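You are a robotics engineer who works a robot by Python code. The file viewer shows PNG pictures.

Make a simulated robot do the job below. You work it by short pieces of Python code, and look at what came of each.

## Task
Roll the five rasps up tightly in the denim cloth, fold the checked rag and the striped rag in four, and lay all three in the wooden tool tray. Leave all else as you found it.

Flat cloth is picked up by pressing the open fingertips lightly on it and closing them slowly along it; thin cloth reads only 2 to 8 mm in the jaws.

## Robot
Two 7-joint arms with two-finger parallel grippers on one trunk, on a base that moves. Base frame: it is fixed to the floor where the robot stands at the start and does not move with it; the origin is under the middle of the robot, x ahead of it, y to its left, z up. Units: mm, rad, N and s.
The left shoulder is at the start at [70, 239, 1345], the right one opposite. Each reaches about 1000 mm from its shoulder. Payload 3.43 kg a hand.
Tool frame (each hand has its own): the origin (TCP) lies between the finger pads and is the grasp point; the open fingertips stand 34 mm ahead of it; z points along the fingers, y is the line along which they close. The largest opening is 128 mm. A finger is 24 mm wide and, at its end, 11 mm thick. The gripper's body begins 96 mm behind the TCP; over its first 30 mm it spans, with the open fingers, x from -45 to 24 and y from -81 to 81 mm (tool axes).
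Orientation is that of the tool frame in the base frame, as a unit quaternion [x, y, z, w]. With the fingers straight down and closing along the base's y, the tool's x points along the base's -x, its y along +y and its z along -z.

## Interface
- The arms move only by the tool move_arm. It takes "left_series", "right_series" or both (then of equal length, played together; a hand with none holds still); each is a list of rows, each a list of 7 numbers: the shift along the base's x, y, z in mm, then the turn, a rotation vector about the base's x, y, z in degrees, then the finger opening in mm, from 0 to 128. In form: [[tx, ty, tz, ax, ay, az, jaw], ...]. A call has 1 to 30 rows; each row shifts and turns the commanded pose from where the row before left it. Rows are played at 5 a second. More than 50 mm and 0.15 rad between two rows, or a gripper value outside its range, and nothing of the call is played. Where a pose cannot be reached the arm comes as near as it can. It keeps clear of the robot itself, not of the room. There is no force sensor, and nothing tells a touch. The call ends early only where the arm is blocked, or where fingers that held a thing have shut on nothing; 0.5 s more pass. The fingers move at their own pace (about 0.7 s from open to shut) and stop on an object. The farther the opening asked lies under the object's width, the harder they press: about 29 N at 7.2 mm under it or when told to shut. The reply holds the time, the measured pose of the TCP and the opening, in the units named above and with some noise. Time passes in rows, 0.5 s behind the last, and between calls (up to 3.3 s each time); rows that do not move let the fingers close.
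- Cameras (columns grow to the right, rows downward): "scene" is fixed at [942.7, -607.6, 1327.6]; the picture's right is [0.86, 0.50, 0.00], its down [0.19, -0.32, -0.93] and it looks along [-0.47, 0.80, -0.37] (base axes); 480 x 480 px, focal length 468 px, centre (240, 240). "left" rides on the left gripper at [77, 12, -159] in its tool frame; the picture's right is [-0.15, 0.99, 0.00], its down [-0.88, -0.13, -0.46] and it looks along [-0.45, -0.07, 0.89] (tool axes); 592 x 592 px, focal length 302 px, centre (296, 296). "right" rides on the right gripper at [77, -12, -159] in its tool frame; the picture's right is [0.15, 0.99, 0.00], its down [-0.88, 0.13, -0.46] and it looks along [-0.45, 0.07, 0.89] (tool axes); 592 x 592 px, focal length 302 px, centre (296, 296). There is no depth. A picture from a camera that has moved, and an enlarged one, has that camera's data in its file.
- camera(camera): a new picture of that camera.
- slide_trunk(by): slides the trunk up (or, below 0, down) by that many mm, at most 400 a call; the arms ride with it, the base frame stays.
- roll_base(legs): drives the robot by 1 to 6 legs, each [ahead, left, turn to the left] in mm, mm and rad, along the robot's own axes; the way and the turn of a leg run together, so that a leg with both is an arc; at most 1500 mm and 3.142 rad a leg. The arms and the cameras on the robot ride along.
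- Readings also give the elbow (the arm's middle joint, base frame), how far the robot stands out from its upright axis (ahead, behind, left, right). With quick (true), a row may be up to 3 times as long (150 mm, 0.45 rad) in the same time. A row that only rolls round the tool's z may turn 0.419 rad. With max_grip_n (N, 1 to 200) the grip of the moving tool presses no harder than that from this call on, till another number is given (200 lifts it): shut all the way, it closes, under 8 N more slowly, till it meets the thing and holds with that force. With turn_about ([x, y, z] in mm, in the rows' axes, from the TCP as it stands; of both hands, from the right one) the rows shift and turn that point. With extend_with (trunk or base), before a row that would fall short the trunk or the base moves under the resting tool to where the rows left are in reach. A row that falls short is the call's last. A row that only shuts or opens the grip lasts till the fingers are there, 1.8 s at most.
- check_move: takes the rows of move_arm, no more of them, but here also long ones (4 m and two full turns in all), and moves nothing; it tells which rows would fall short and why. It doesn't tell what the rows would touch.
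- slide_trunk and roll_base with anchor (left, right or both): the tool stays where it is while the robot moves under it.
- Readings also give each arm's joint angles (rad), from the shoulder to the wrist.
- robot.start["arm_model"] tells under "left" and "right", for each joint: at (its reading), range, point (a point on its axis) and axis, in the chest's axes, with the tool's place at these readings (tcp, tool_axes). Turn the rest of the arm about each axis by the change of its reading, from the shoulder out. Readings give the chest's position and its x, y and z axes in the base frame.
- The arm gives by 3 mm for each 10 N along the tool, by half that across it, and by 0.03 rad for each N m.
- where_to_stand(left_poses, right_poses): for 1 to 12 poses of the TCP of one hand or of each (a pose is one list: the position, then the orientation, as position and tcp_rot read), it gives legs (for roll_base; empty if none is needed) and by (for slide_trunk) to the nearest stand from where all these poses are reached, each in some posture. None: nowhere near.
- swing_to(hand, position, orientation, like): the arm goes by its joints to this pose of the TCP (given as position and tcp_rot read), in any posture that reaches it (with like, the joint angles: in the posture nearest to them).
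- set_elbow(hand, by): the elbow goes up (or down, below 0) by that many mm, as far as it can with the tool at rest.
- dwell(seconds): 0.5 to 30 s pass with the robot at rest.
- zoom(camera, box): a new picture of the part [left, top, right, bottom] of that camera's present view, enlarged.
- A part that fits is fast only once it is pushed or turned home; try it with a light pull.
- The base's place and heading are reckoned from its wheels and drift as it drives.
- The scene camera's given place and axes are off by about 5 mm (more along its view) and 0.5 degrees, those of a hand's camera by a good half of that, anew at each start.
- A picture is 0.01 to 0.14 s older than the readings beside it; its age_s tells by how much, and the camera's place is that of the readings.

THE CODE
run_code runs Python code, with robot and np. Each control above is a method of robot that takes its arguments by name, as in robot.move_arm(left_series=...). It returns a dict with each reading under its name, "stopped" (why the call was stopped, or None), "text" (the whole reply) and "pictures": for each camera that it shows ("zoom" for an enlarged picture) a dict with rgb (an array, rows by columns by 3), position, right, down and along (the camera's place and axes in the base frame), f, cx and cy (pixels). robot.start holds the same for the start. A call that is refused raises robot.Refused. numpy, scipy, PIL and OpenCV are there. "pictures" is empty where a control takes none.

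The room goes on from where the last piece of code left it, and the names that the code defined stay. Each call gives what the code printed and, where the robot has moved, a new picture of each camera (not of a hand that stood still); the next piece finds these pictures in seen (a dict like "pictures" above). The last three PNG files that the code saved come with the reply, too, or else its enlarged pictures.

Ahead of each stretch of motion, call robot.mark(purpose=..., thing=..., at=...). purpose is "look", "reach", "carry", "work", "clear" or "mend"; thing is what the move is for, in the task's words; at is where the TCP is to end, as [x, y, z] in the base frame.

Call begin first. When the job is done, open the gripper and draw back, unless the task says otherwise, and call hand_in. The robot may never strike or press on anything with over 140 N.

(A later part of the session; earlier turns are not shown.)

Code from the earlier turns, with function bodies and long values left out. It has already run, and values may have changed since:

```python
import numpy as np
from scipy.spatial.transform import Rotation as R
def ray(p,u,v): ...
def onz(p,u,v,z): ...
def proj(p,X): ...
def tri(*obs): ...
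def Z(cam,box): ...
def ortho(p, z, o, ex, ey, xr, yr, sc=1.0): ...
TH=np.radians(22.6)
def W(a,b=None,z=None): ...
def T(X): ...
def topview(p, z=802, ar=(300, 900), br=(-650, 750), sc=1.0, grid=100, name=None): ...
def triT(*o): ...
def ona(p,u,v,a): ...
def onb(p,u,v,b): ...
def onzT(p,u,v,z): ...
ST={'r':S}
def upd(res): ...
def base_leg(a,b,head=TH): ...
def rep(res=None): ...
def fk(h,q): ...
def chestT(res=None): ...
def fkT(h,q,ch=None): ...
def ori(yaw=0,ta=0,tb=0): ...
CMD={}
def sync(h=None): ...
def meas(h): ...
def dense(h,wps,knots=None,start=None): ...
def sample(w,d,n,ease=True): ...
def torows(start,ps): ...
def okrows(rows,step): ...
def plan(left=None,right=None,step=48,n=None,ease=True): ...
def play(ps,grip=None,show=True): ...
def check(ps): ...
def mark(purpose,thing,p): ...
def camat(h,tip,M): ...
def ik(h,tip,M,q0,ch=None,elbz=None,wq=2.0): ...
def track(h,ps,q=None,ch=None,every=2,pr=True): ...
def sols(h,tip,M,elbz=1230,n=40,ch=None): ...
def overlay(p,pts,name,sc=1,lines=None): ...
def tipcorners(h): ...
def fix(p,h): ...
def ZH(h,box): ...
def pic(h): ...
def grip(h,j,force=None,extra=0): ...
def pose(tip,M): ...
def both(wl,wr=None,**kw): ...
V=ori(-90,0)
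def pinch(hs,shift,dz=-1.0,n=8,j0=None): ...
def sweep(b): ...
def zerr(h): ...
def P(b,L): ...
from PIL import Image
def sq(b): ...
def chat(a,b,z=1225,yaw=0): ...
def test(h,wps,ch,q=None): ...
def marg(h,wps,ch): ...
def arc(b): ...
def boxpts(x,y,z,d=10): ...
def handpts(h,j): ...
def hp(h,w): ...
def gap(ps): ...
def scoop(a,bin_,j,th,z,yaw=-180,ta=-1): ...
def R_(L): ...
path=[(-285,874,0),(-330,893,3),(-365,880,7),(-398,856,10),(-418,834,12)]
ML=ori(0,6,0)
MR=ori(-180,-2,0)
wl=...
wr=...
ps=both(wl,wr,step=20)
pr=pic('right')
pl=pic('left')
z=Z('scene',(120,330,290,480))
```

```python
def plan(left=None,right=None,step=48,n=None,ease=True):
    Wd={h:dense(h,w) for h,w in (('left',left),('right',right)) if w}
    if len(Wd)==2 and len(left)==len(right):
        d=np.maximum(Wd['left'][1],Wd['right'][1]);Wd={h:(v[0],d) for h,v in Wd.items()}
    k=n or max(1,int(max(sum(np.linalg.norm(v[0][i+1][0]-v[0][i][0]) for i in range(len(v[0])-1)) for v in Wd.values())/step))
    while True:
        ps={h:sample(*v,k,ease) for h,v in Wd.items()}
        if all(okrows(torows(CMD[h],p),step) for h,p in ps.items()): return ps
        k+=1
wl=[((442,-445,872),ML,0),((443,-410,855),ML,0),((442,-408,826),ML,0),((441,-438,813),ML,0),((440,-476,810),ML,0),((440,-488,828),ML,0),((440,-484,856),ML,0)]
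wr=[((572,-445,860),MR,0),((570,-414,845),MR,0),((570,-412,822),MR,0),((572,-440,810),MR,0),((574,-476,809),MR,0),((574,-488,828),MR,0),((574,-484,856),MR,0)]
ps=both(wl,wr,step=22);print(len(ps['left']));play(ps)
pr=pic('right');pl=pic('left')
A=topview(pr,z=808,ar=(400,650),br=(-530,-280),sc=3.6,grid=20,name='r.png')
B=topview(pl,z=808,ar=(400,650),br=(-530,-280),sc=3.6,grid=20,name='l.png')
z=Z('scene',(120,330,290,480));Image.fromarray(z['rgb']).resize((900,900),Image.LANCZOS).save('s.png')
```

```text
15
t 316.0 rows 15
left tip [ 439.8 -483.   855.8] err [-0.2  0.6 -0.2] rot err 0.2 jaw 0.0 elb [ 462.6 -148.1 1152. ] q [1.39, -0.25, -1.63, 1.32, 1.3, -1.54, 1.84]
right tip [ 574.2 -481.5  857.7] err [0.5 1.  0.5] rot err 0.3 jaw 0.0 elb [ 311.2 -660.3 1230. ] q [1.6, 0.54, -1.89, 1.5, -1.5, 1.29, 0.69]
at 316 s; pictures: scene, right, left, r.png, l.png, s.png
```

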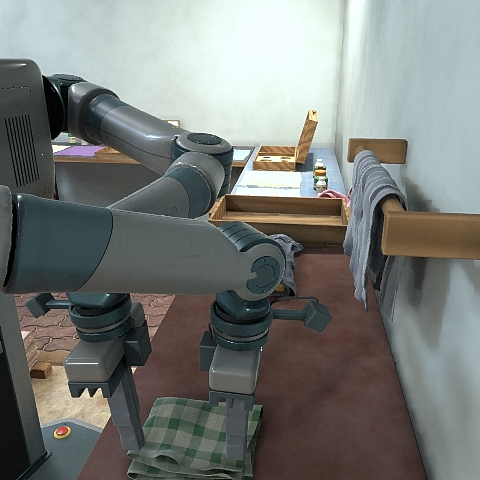

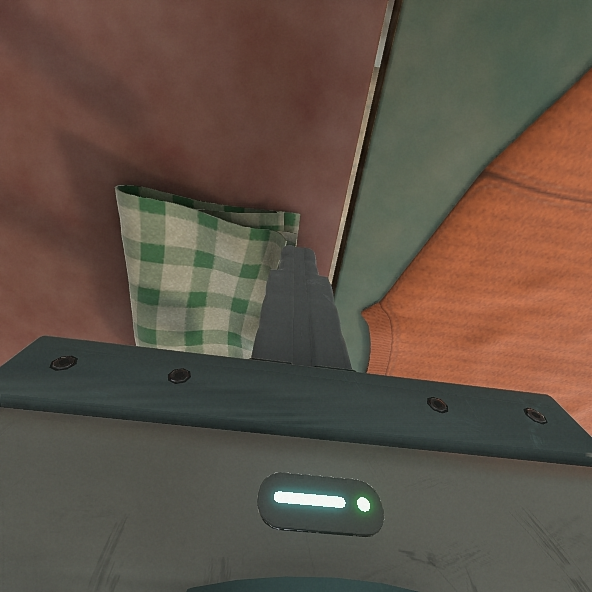

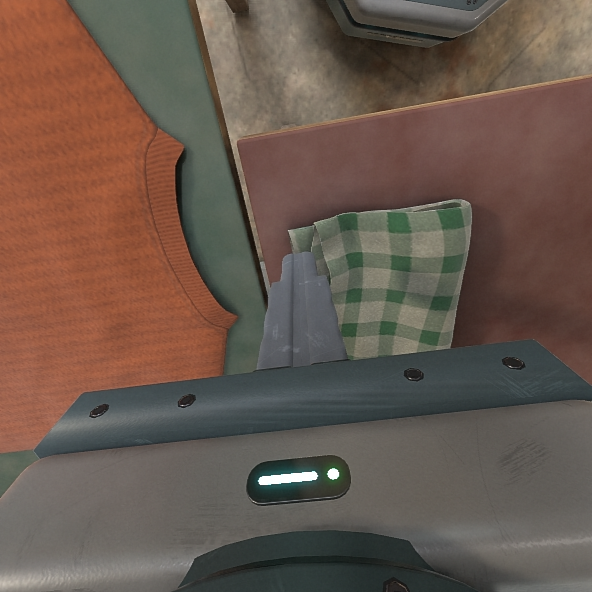

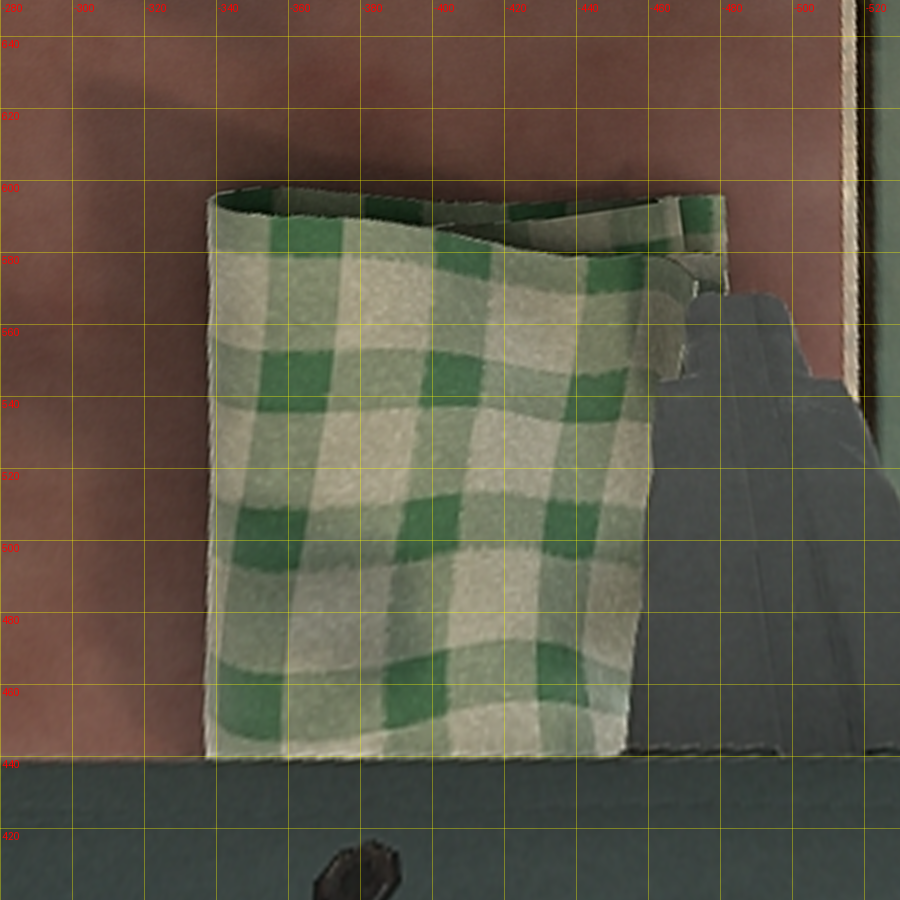

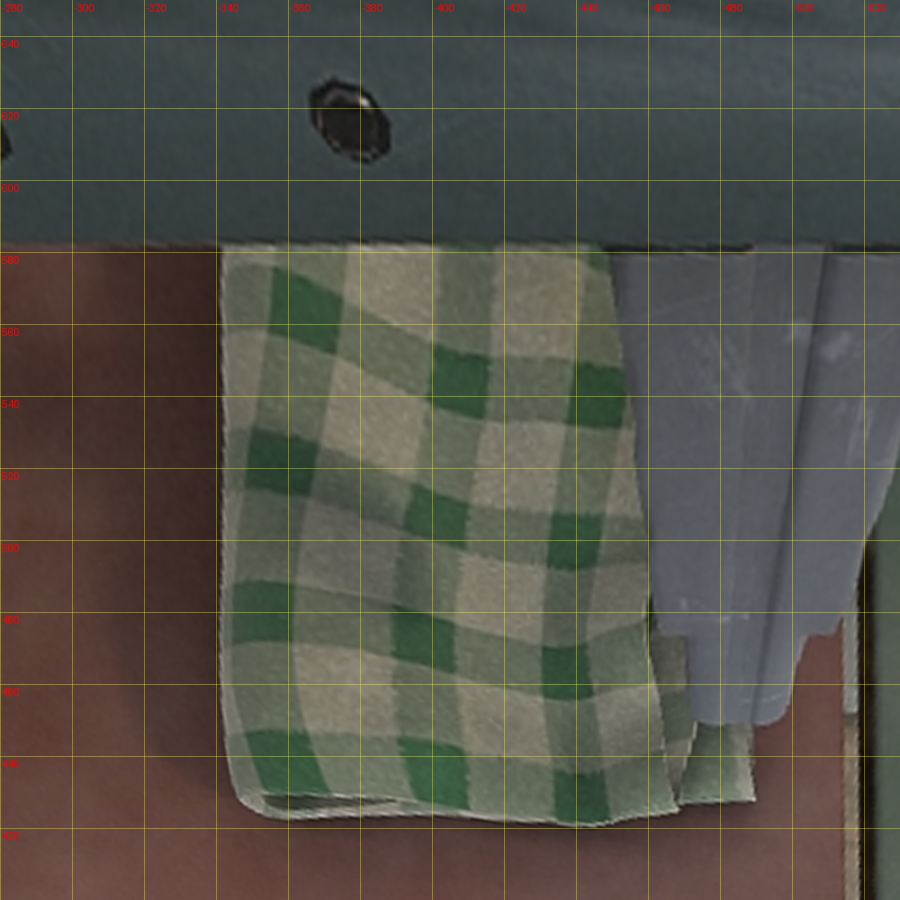

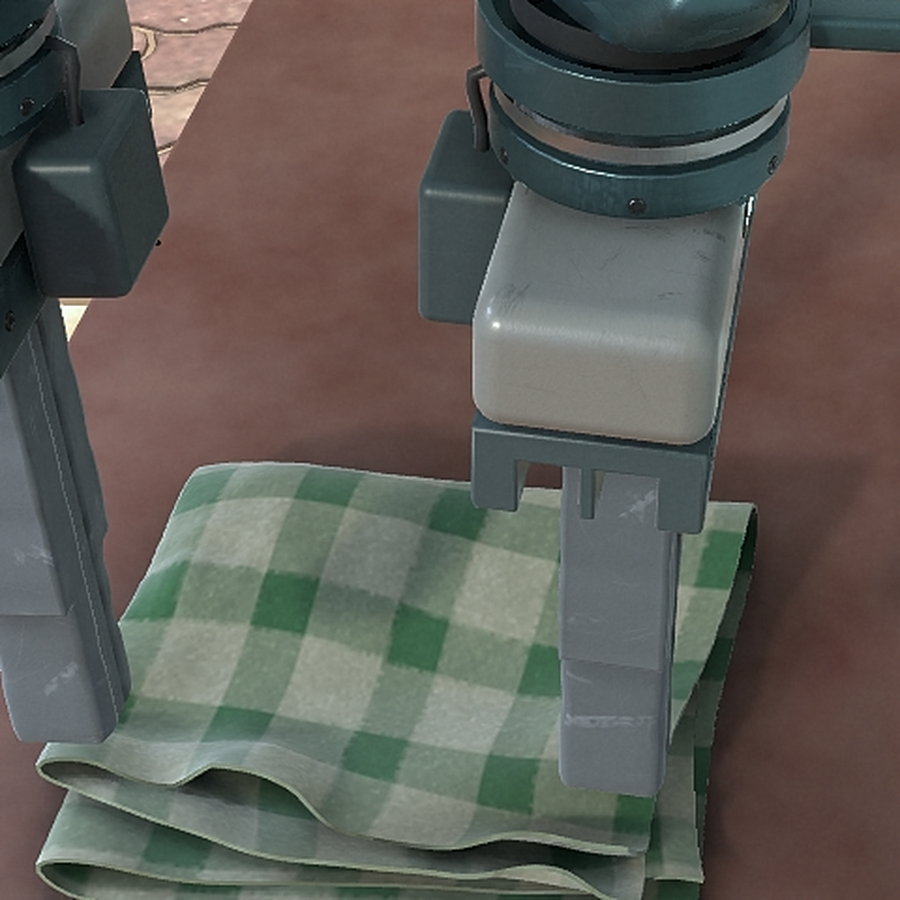

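```python
z1=Z('scene',(335,135,435,235));z2=Z('scene',(330,230,430,330))
Image.fromarray(z1['rgb']).resize((960,960),Image.LANCZOS).save('a.png')
Image.fromarray(z2['rgb']).resize((960,960),Image.LANCZOS).save('b.png')
print(T(z1['position']),z1['f'],z1['cx'],z1['cy'],z1['rgb'].shape)
```

```text
[ 636.8 -923.2 1327.6] 2244.0 -456.0 504.0 (480, 480, 3)
at 316 s; pictures: a.png, b.png
```

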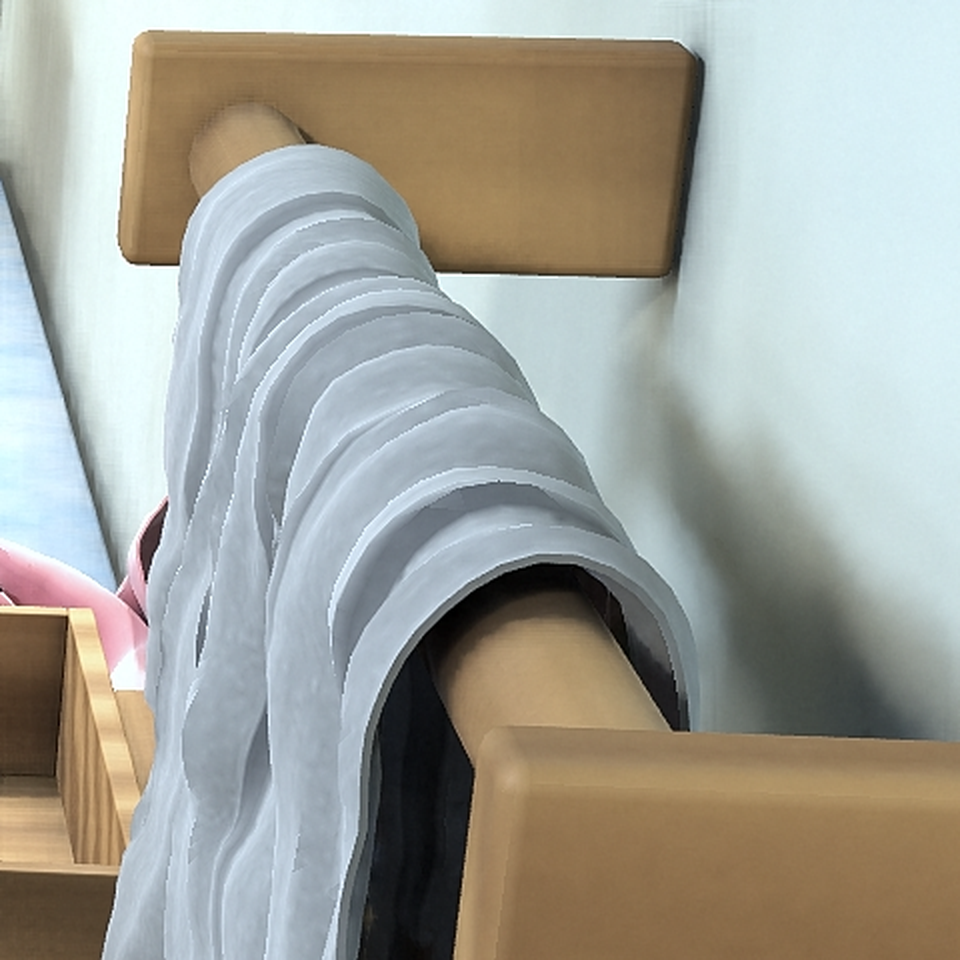

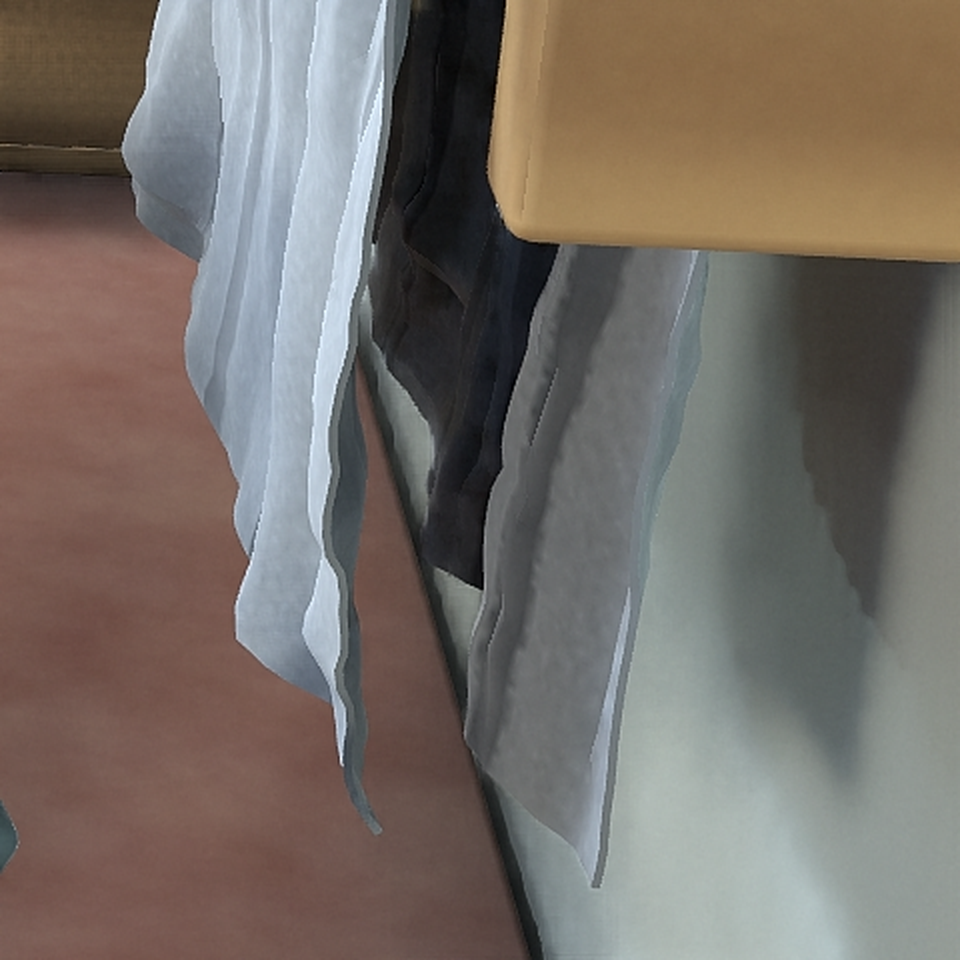

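```python
for nm,(u,v) in dict(front=(379,832),rear=(596,887)).items(): print(nm,onb(z2,u/2,v/2,-410))
print('apex',onb(z1,545/2,562/2,-410),'front',onb(z1,365/2,800/2,-410),'rear',onb(z1,690/2,700/2,-410))
M105=ori(-104.7)
wl=[((455,-380,920),ori(-25,4),20),((530,-315,1000),ori(-70,2),45),((608,-308,1050),M105,56)]
wr=[((565,-500,920),ori(-165,-1),20),((558,-508,1000),ori(-130),45),((555,-508,1050),M105,56)]
ps=both(wl,wr,step=46);print(gap(ps));check(ps)
print('max a',max(hp(h,w)[:,0].max() for h in ps for w in ps[h]))
ch=chat(40,-150,1425,14.7)
ql=track('left',ps['left'],pr=False);qr=track('right',ps['right'],pr=False)
test('left',[((690,-165,1250),V),((743,-165,1168),V),((743,-165,1230),V),((620,-100,1200),V),((620,-50,980),V),((450,-50,815),ori(-90,35)),((450,-40,803),ori(0,6)),((447,-240,830),ori(0,6,12))],ch,ql)
test('right',[((690,-372,1250),V),((743,-372,1168),V),((743,-372,1230),V),((620,-310,1200),V),((620,-257,980),V),((450,-257,815),ori(-90,35)),((575,-150,850),ori(-140,0)),((575,-40,803),ori(-180,-1,-3)),((575,-240,830),ori(-180,-2,12))],ch,qr)
```

```text
front [ 729.  -410.  1027.8]
rear [ 756.6 -410.  1021.9]
apex [ 737.2 -410.  1184.3] front [ 720.2 -410.  1154.7] rear [ 755.3 -410.  1168.5]
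[54, 53, 54, 52, 56, 65, 69, 70, 73, 53, 38, 32, 37, 43, 46]
15 rows: every row is in reach
max a 688.2290795487594
l (690, -165, 1250) e 0.0 marg 0.28 [1.66, 0.18, -1.45, 1.36, 1.63, -1.72, -0.38] elb [ 535.  131. 1467.] wr [ 690. -165. 1520.]
l (743, -165, 1168) e 0.0 marg 0.39 [1.56, 0.12, -1.51, 1.14, 1.54, -1.62, -0.55] elb [ 539.  105. 1423.] wr [ 743. -165. 1438.]
l (743, -165, 1230) e 0.0 marg 0.31 [1.64, 0.11, -1.47, 1.12, 1.59, -1.69, -0.56] elb [ 538.  101. 1459.] wr [ 743. -165. 1500.]
l (620, -100, 1200) e 0.0 marg 0.34 [1.59, 0.4, -1.47, 1.75, 1.61, -1.67, -0.21] elb [ 518.  221. 1436.] wr [ 620. -100. 1470.]
l (620, -50, 980) e 0.0 marg 0.61 [1.29, 0.48, -1.65, 1.71, 1.3, -1.4, -0.31] elb [ 489.  255. 1316.] wr [ 620.  -50. 1250.]
l (450, -50, 815) e 0.0 marg 0.44 [0.74, 0.51, -1.94, 2.07, -0.06, -1.55, 0.33] elb [ 363.  268. 1131.] wr [ 295.  -50. 1036.]
l (450, -40, 803) e 0.0 marg 0.44 [0.48, 0.52, -1.24, 1.95, 0.52, -1.57, 1.25] elb [ 297.  274. 1088.] wr [ 422.  -40. 1072.]
l (447, -240, 830) e 0.0 marg 0.11 [0.59, -0.05, -1.37, 1.56, 0.43, -1.9, 1.38] elb [ 351.   35. 1074.] wr [ 419. -296. 1093.]
r (690, -372, 1250) e 0.0 marg 0.44 [1.84, 0.63, -1.73, 1.58, -1.36, 1.57, -0.64] elb [ 462. -622. 1514.] wr [ 690. -372. 1520.]
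r (743, -372, 1168) e 0.0 marg 0.54 [1.71, 0.55, -1.77, 1.38, -1.43, 1.47, -0.76] elb [ 488. -592. 1469.] wr [ 743. -372. 1438.]
r (743, -372, 1230) e 0.0 marg 0.45 [1.79, 0.55, -1.75, 1.36, -1.38, 1.55, -0.78] elb [ 484. -590. 1500.] wr [ 743. -372. 1500.]
r (620, -310, 1200) e 0.0 marg 0.54 [1.79, 0.61, -1.75, 1.84, -1.41, 1.47, -0.36] elb [ 472. -613. 1498.] wr [ 620. -310. 1470.]
r (620, -257, 980) e 0.0 marg 0.67 [1.46, 0.45, -1.89, 1.71, -1.73, 1.22, -0.27] elb [ 505. -552. 1369.] wr [ 620. -257. 1250.]
r (450, -257, 815) e 21.3 marg 0.02 [1.21, 0.12, -2.55, 2.07, -2.84, 1.51, 0.98] elb [ 499. -427. 1246.] wr [ 305. -236. 1045.]
r (575, -150, 850) e 0.0 marg 0.61 [1.19, 0.21, -1.88, 1.5, -1.95, 1.19, 0.73] elb [ 501. -450. 1257.] wr [ 575. -150. 1120.]
r (575, -40, 803) e 0.0 marg 0.3 [1.05, -0.1, -1.81, 1.07, -1.97, 1.25, 1.31] elb [ 473. -317. 1208.] wr [ 580.  -26. 1073.]
r (575, -240, 830) e 0.0 marg 0.83 [1.07, 0.51, -1.73, 1.59, -1.93, 1.02, 1.15] elb [ 448. -574. 1231.] wr [ 585. -296. 1094.]
at 316 s; pictures: scene
```

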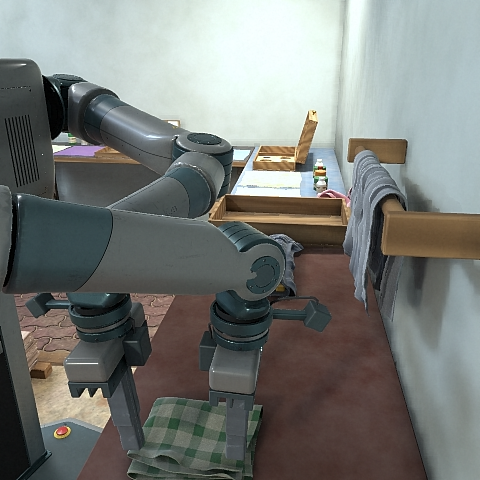

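```python
x,y,hh=ST['r']['robot x, y, heading'];B0=T([x,y,0]);ph=hh-TH
def pre(p,B1=(15,-160),dz=200):
    d=R.from_rotvec([0,0,ph]).as_matrix()@np.array([p[0]-B1[0],p[1]-B1[1],0]);return (B0[0]+d[0],B0[1]+d[1],p[2]-dz)
pL=pre((690,-160,1250));pR=pre((690,-375,1250));print(np.round(pL),np.round(pR))
M105=ori(-90+np.degrees(ph))
wl=[((455,-370,920),ori(-25,4),20),((535,-295,1000),ori(-70,2),45),(pL,M105,56)]
wr=[((565,-500,920),ori(-165,-1),20),((570,-508,1000),ori(-130),45),(pR,M105,56)]
ps=both(wl,wr,step=46);print(gap(ps));print('max a',max(hp(h,w)[:,0].max() for h in ps for w in ps[h]))
mark('reach','striped rag',(690,-375,1250))
play(ps)
pl=pic('left');pr=pic('right')
```

```text
[ 636. -300. 1050.] [ 581. -508. 1050.]
[53, 54, 55, 57, 67, 81, 88, 92, 93, 72, 55, 45, 47, 52, 54]
max a 706.2052421433312
t 319.7 rows 15
left tip [ 635.7 -298.4 1049.9] err [-0.   1.1 -0.1] rot err 0.3 jaw 56.6 elb [ 533.1   24.  1271. ] q [1.66, 0.19, -1.46, 1.29, 1.62, -1.72, -0.45]
right tip [ 581.7 -505.5 1052.1] err [1.  0.7 0.9] rot err 0.3 jaw 56.6 elb [ 284.8 -674.2 1317. ] q [1.83, 0.59, -1.72, 1.49, -1.36, 1.58, -0.69]
at 320 s; pictures: scene, right, left
```

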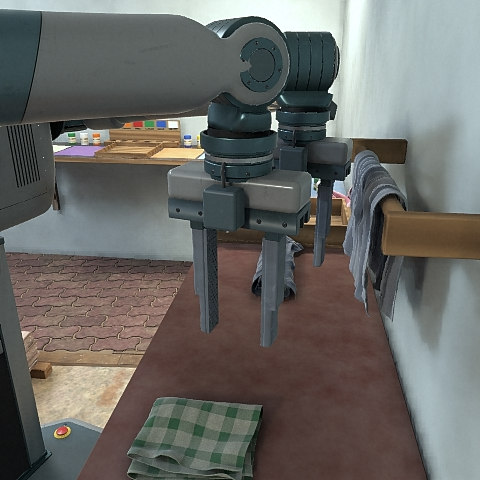

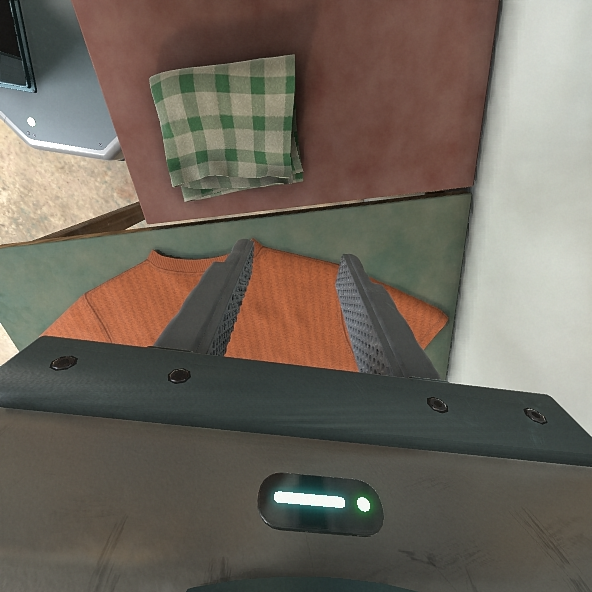

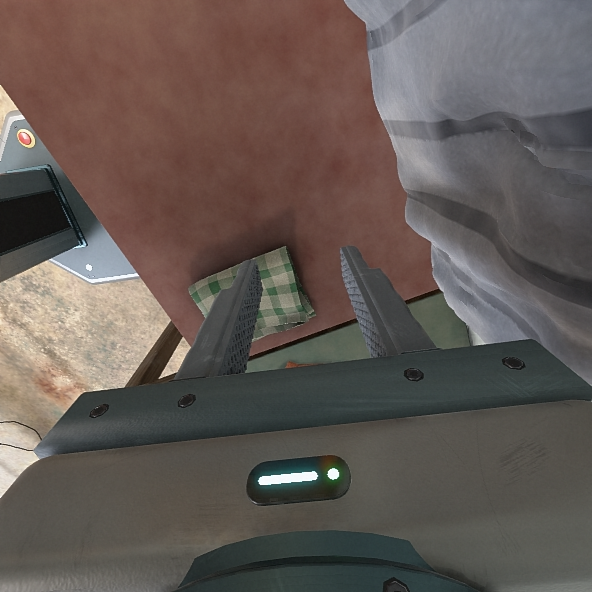

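```python
upd(robot.slide_trunk(by=200))
leg=base_leg(15,-160,TH);print(leg)
upd(robot.roll_base(legs=[leg]));sync();rep()
pl=pic('left');pr=pic('right')
topview(pl,z=1170,ar=(640,850),br=(-260,-20),sc=4,grid=20,name='l.png')
topview(pr,z=1170,ar=(640,850),br=(-490,-250),sc=4,grid=20,name='r.png')
```

```text
[35.93652262230377, -27.706497717558552, 0.2574444109507185]
t 324.7 stopped None
left T [ 690.9 -155.  1283. ] jaw 56.6 x [-0.01, 1.0, -0.0] z [-0.0, -0.0, -1.0] elb [ 507.   130.2 1472. ] q [1.67, 0.19, -1.46, 1.3, 1.63, -1.72, -0.45]
right T [ 692.1 -369.  1284.7] jaw 56.6 x [-0.01, 1.0, 0.0] z [-0.01, 0.0, -1.0] elb [ 447.1 -609.6 1518. ] q [1.83, 0.59, -1.74, 1.49, -1.35, 1.57, -0.69]
base [  13.5 -160.3] 0.004 chest z 1426.6
at 325 s; pictures: scene, right, left, l.png, r.png
```

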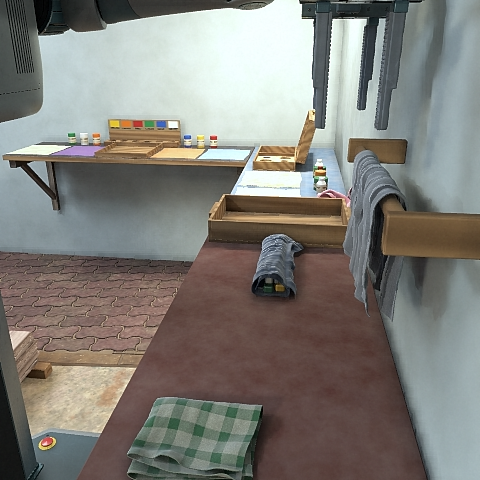

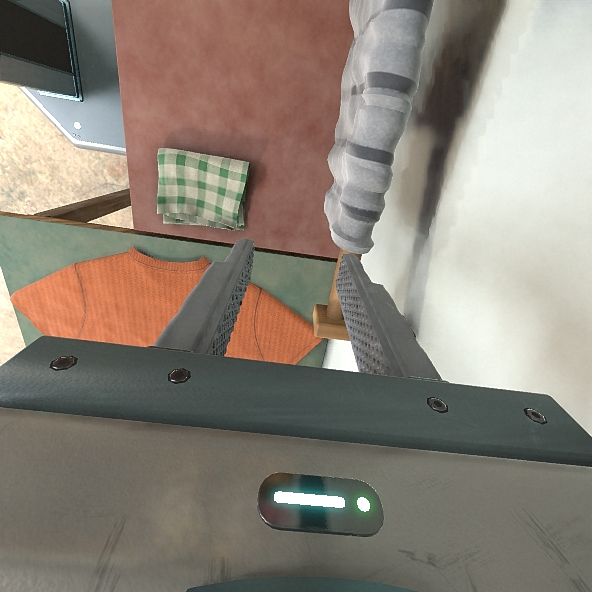

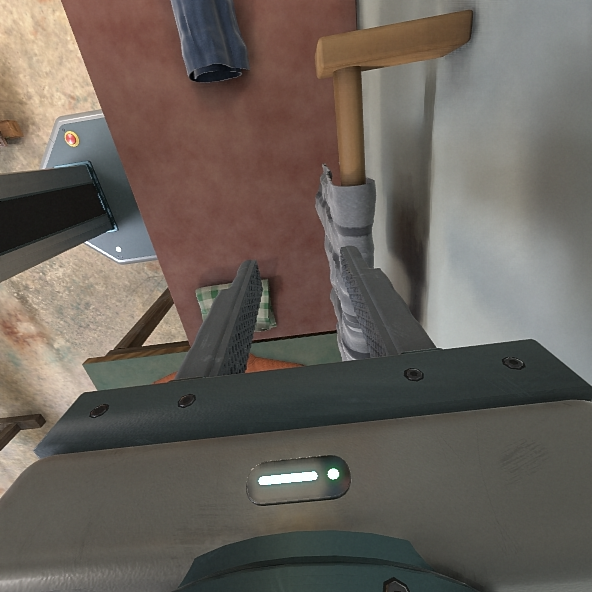

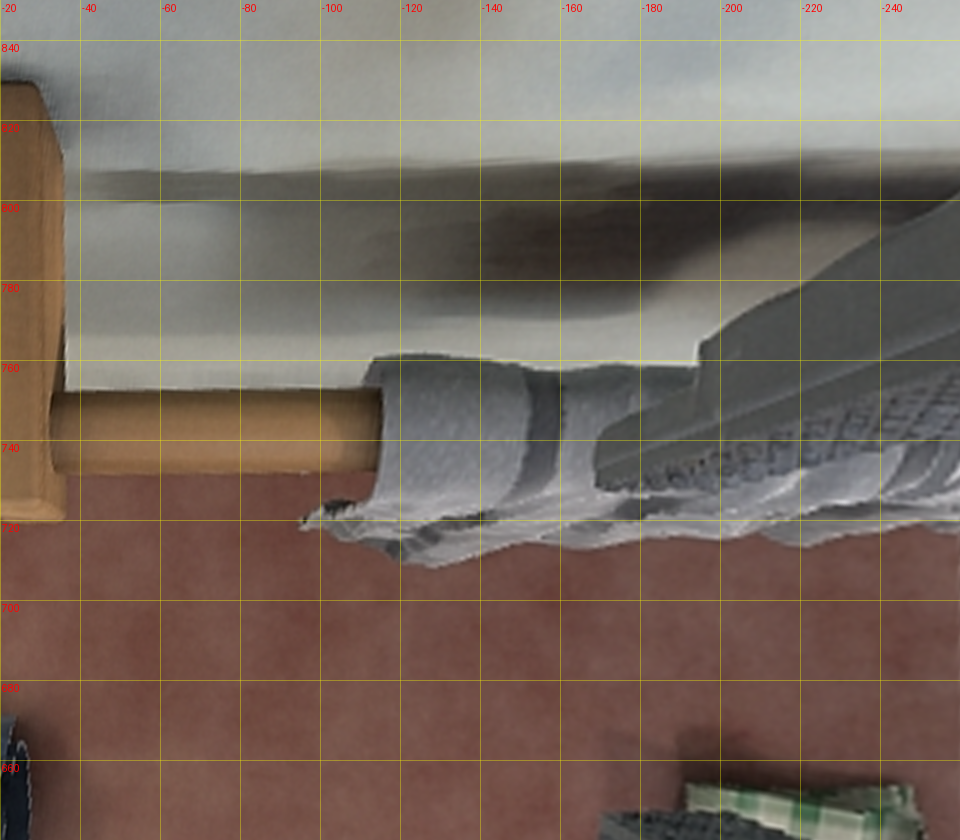

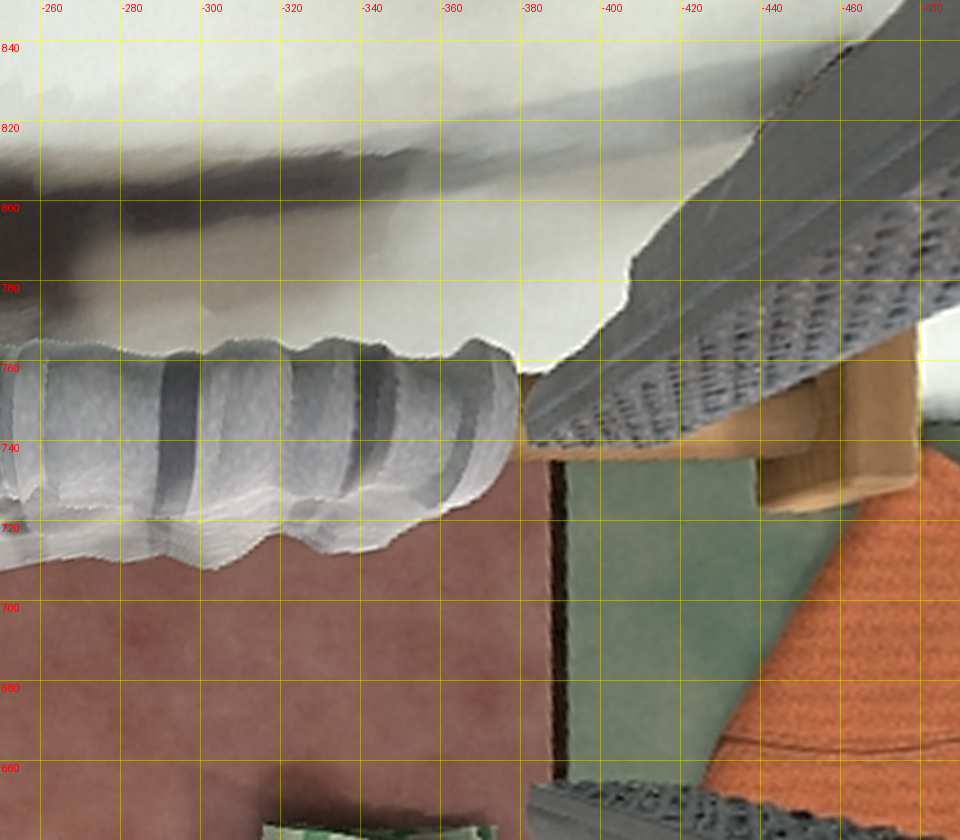

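```python
z1=Z('scene',(335,135,435,235))
c=onb(z1,247/2,158/2,-33);print('rod left end',c,'r',np.linalg.norm(onb(z1,190/2,158/2,-33)-c))
for b in (-378,):
    print('apex',onb(z1,545/2,562/2,b),'front',onb(z1,365/2,800/2,b),'rear',onb(z1,690/2,700/2,b))
    for nm,(u,v) in dict(front=(379,832),rear=(596,887)).items(): print(nm,onb(z2,u/2,v/2,b))
print('left apex',onb(z1,305/2,145/2,-114))
# rod axis as the intersection of planes
def plane(p,a,b):
    o,d1=ray(p,*a);_,d2=ray(p,*b);n=np.cross(T(d1),T(d2));n/=np.linalg.norm(n);return n,T(o)
zl=ZH('left',(300,40,420,200));Image.fromarray(zl['rgb']).save('l.png')
zr=ZH('right',(290,200,410,360));Image.fromarray(zr['rgb']).save('r.png')
overlay(z1,[(743,-33,1166),(743,-378,1166)],'a.png',sc=2,lines=[[(743+11*np.cos(t),b,1166+11*np.sin(t)) for t in np.linspace(0,6.3,30)] for b in (-33,-400)])
```

```text
rod left end [ 745.8  -33.  1157.6] r 10.790584936112209
apex [ 743.5 -378.  1175.3] front [ 725.4 -378.  1143.9] rear [ 762.6 -378.  1158.6]
front [ 734.8 -378.  1009.1]
rear [ 764.  -378.  1002.8]
left apex [ 745.6 -114.  1175.6]
at 325 s; pictures: l.png, r.png, a.png
```

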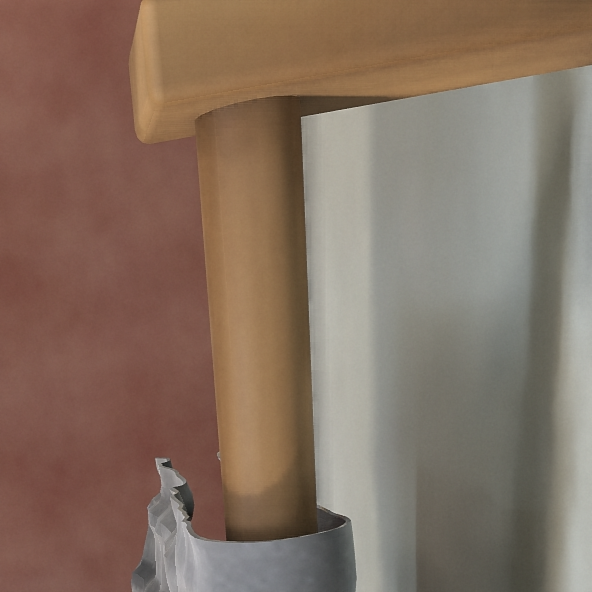

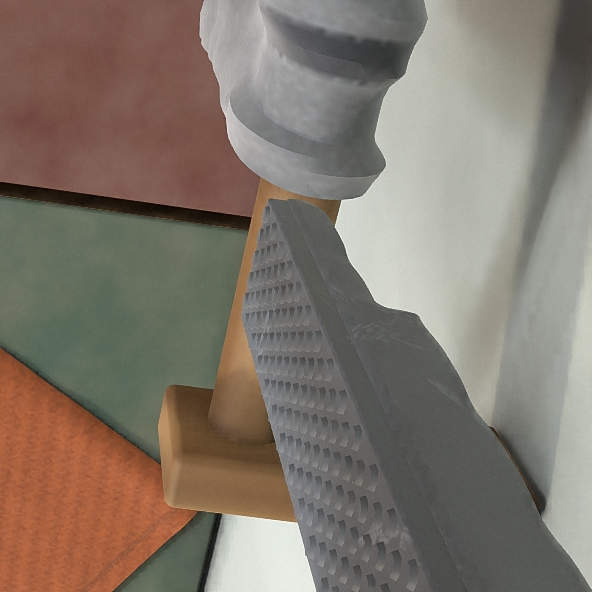

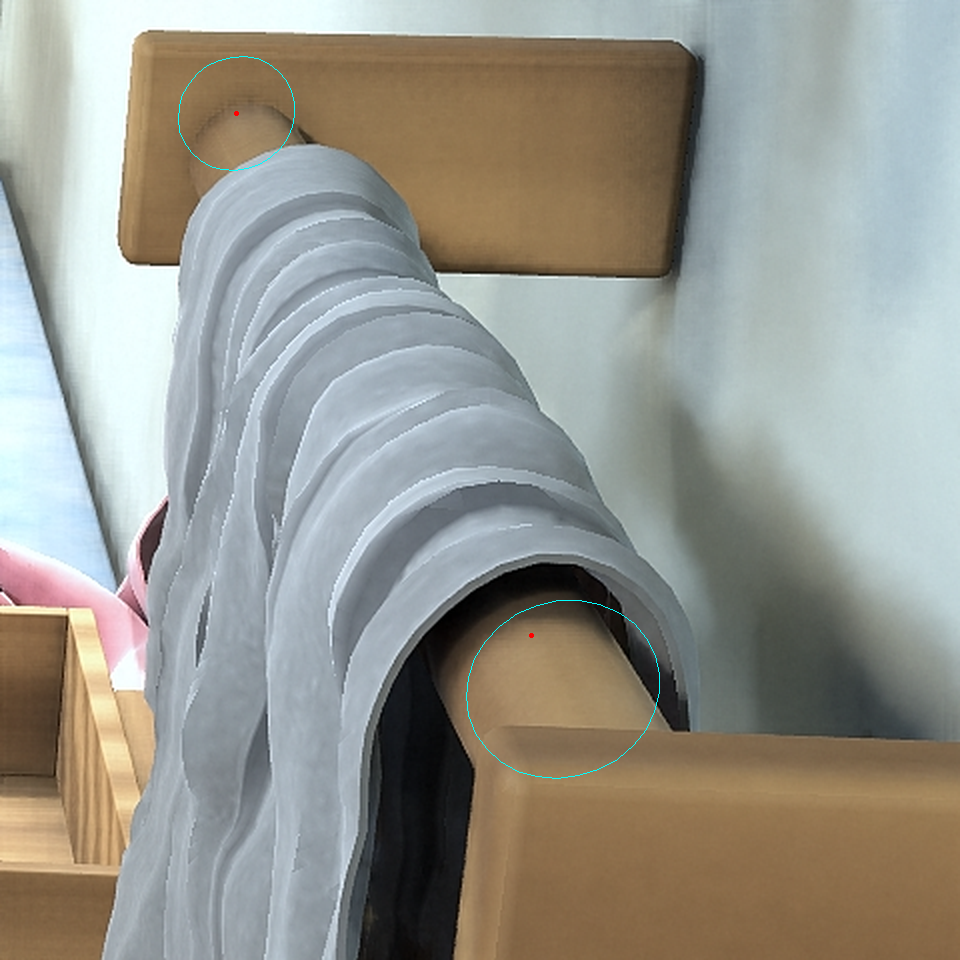

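```python
mark('reach','striped rag',(745,-348,1162))
ps=both([((735,-147,1225),V,56),((744,-146,1190),V,56)],[((736,-350,1225),V,56),((745,-348,1190),V,56)],step=30);print(gap(ps));play(ps)
z1=Z('scene',(335,125,435,225))
pts=[]
for h in ('left','right'):
    p,M=meas(h)
    for s in (-1,1): pts.append(p+[s*28.3,-12,0])
overlay(z1,pts,'a.png',sc=2)
a=ZH('left',(220,150,400,330));b=ZH('right',(210,150,390,330))
Image.fromarray(np.hstack([a['rgb'],b['rgb']])).save('b.png')
```

```text
[51, 45, 42, 41, 41]
t 326.9 rows 5
left tip [ 742.2 -145.3 1190.8] err [-1.8  0.3  0.8] rot err 0.2 jaw 56.6 elb [ 510.8  108.  1438. ] q [1.59, 0.14, -1.49, 1.09, 1.54, -1.65, -0.63]
right tip [ 743.2 -346.6 1191.4] err [-1.5 -0.1  0.2] rot err 0.3 jaw 56.6 elb [ 477.4 -562.7 1482. ] q [1.73, 0.47, -1.75, 1.28, -1.41, 1.5, -0.77]
at 327 s; pictures: scene, right, left, a.png, b.png
```

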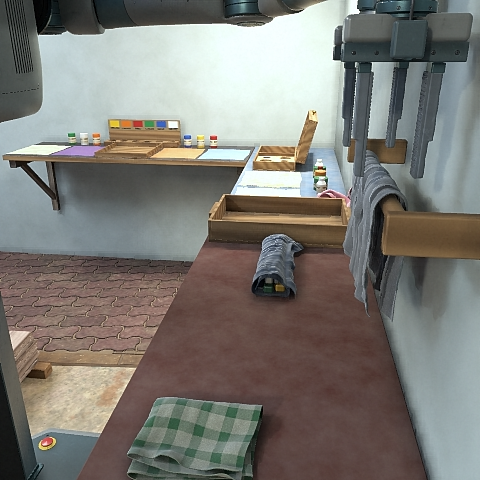

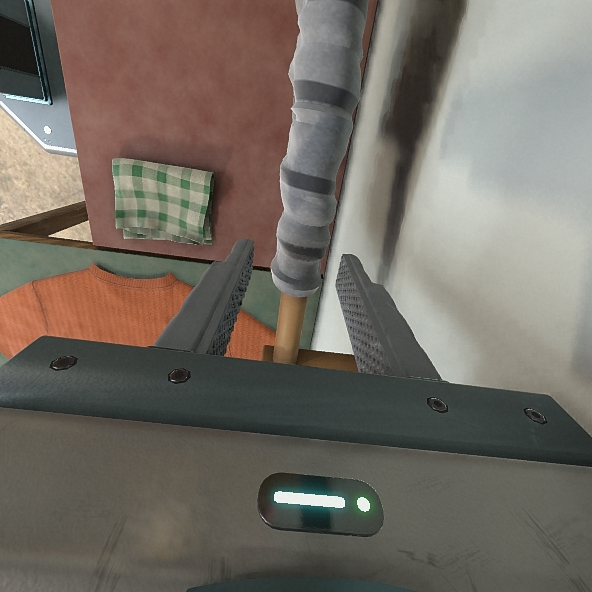

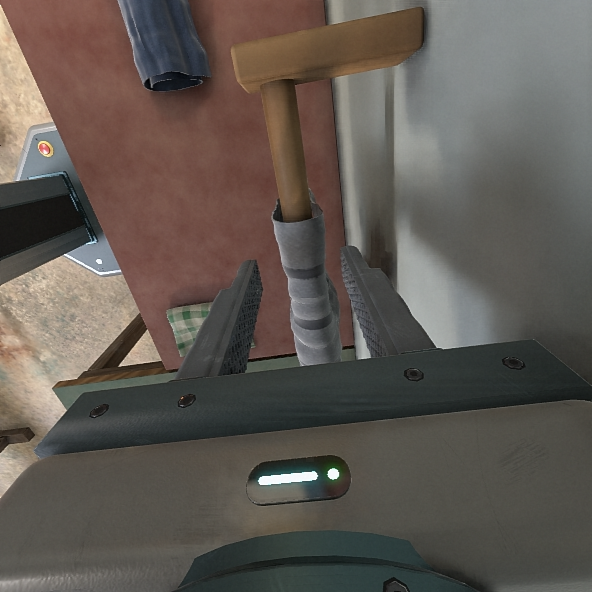

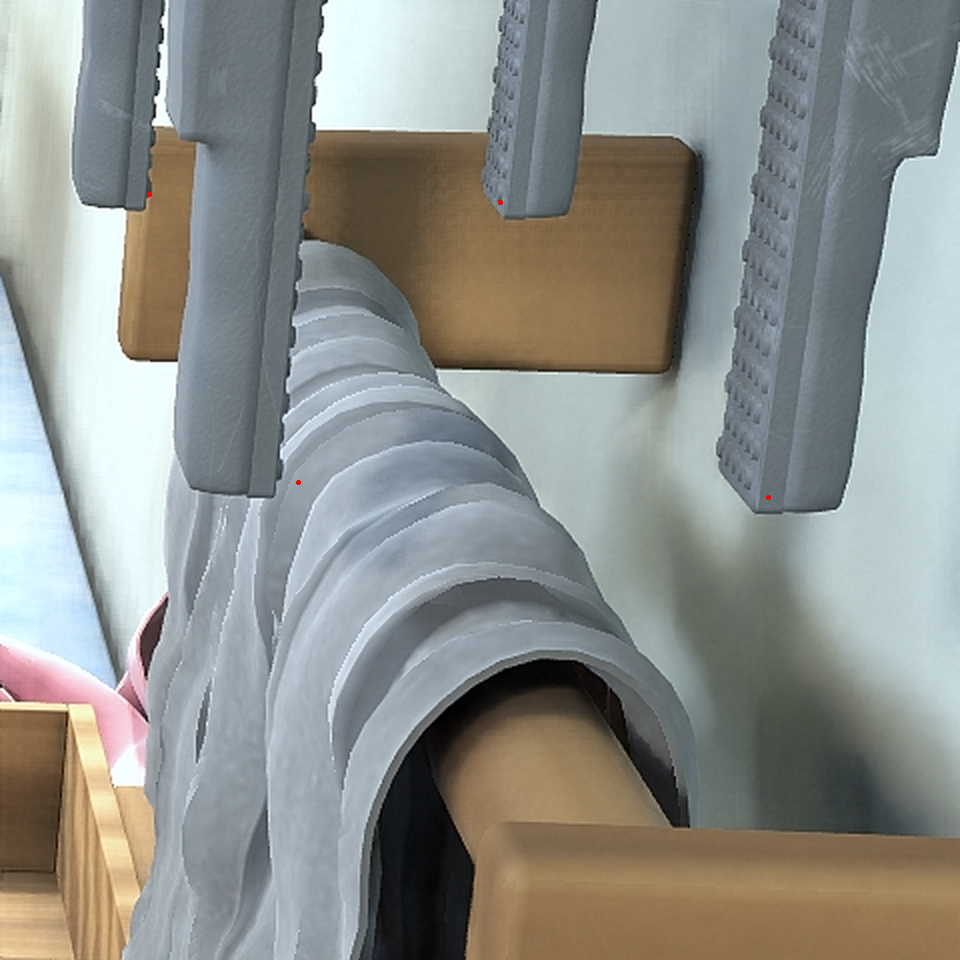

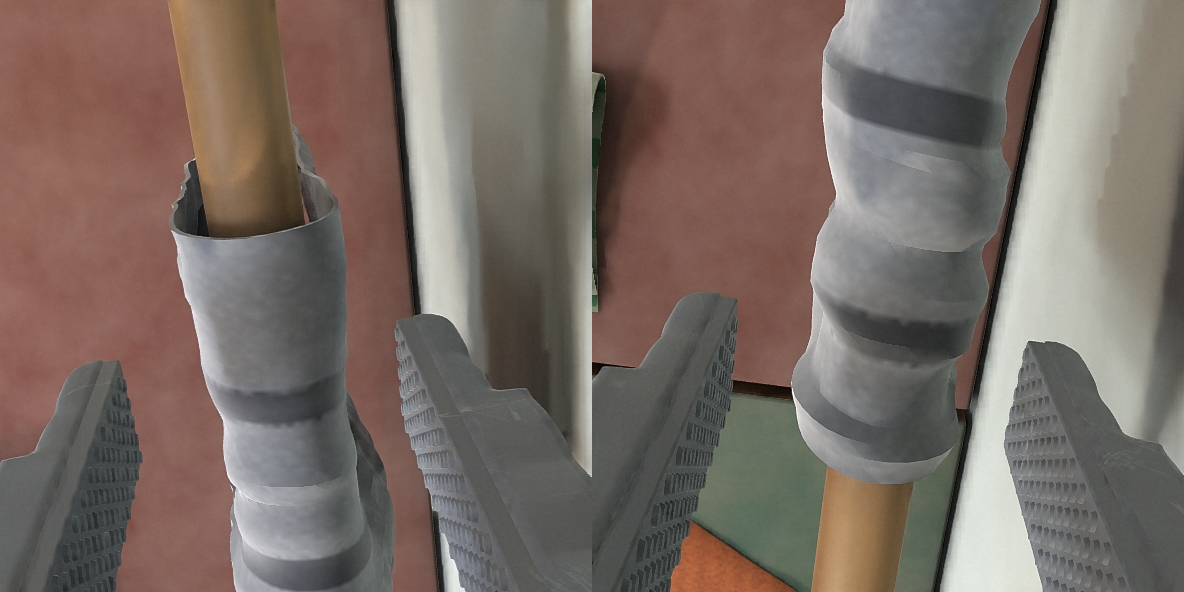

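```python
aL=(onzT(a,201,200,1160)+onzT(a,301,200,1160))/2;aR=(onzT(b,822-592,520,1160)+onzT(b,909-592,520,1160))/2
print(aL,aR,onzT(a,201,200,1160)-onzT(a,301,200,1160))
print('edges',onzT(a,255,235,1176),onzT(b,868-592,483,1174))
```

```text
[ 744.7 -110.3 1160. ] [ 748.2 -398.4 1160. ] [-22.1   3.3   0. ]
edges [ 744.8 -114.5 1176. ] [ 746.3 -380.4 1174. ]
at 327 s; pictures: none, as the robot has not moved
```

```python
AL,AR=746.8,749
play(both([((AL,-146,1172),V,56),((AL,-146,1158),V,52)],[((AR,-348,1172),V,56),((AR,-348,1158),V,52)],step=14),show=False)
mark('work','striped rag',(747,-348,1178))
ps={h:[[CMD[h][0],V,float(j)] for j in (44,36,30,20,0)] for h in ('left','right')}
play(ps,grip=8)
z1=Z('scene',(335,135,435,235));Image.fromarray(z1['rgb']).resize((960,960),Image.LANCZOS).save('a.png')
a=ZH('left',(220,170,400,350));b=ZH('right',(210,170,390,350))
Image.fromarray(np.hstack([a['rgb'],b['rgb']])).save('b.png')
```

```text
t 331.4 rows 5
left tip [ 745.3 -145.2 1158.4] err [-1.5  0.4  0.4] rot err 0.1 jaw 24.7 elb [ 510.9  105.8 1423. ] q [1.57, 0.13, -1.53, 1.07, 1.54, -1.6, -0.64]
right tip [ 747.4 -347.3 1160. ] err [-1.3 -0.8  0.8] rot err 0.2 jaw 24.3 elb [ 480.  -561.6 1463. ] q [1.68, 0.47, -1.76, 1.26, -1.44, 1.47, -0.78]
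at 331 s; pictures: scene, right, left, a.png, b.png
```

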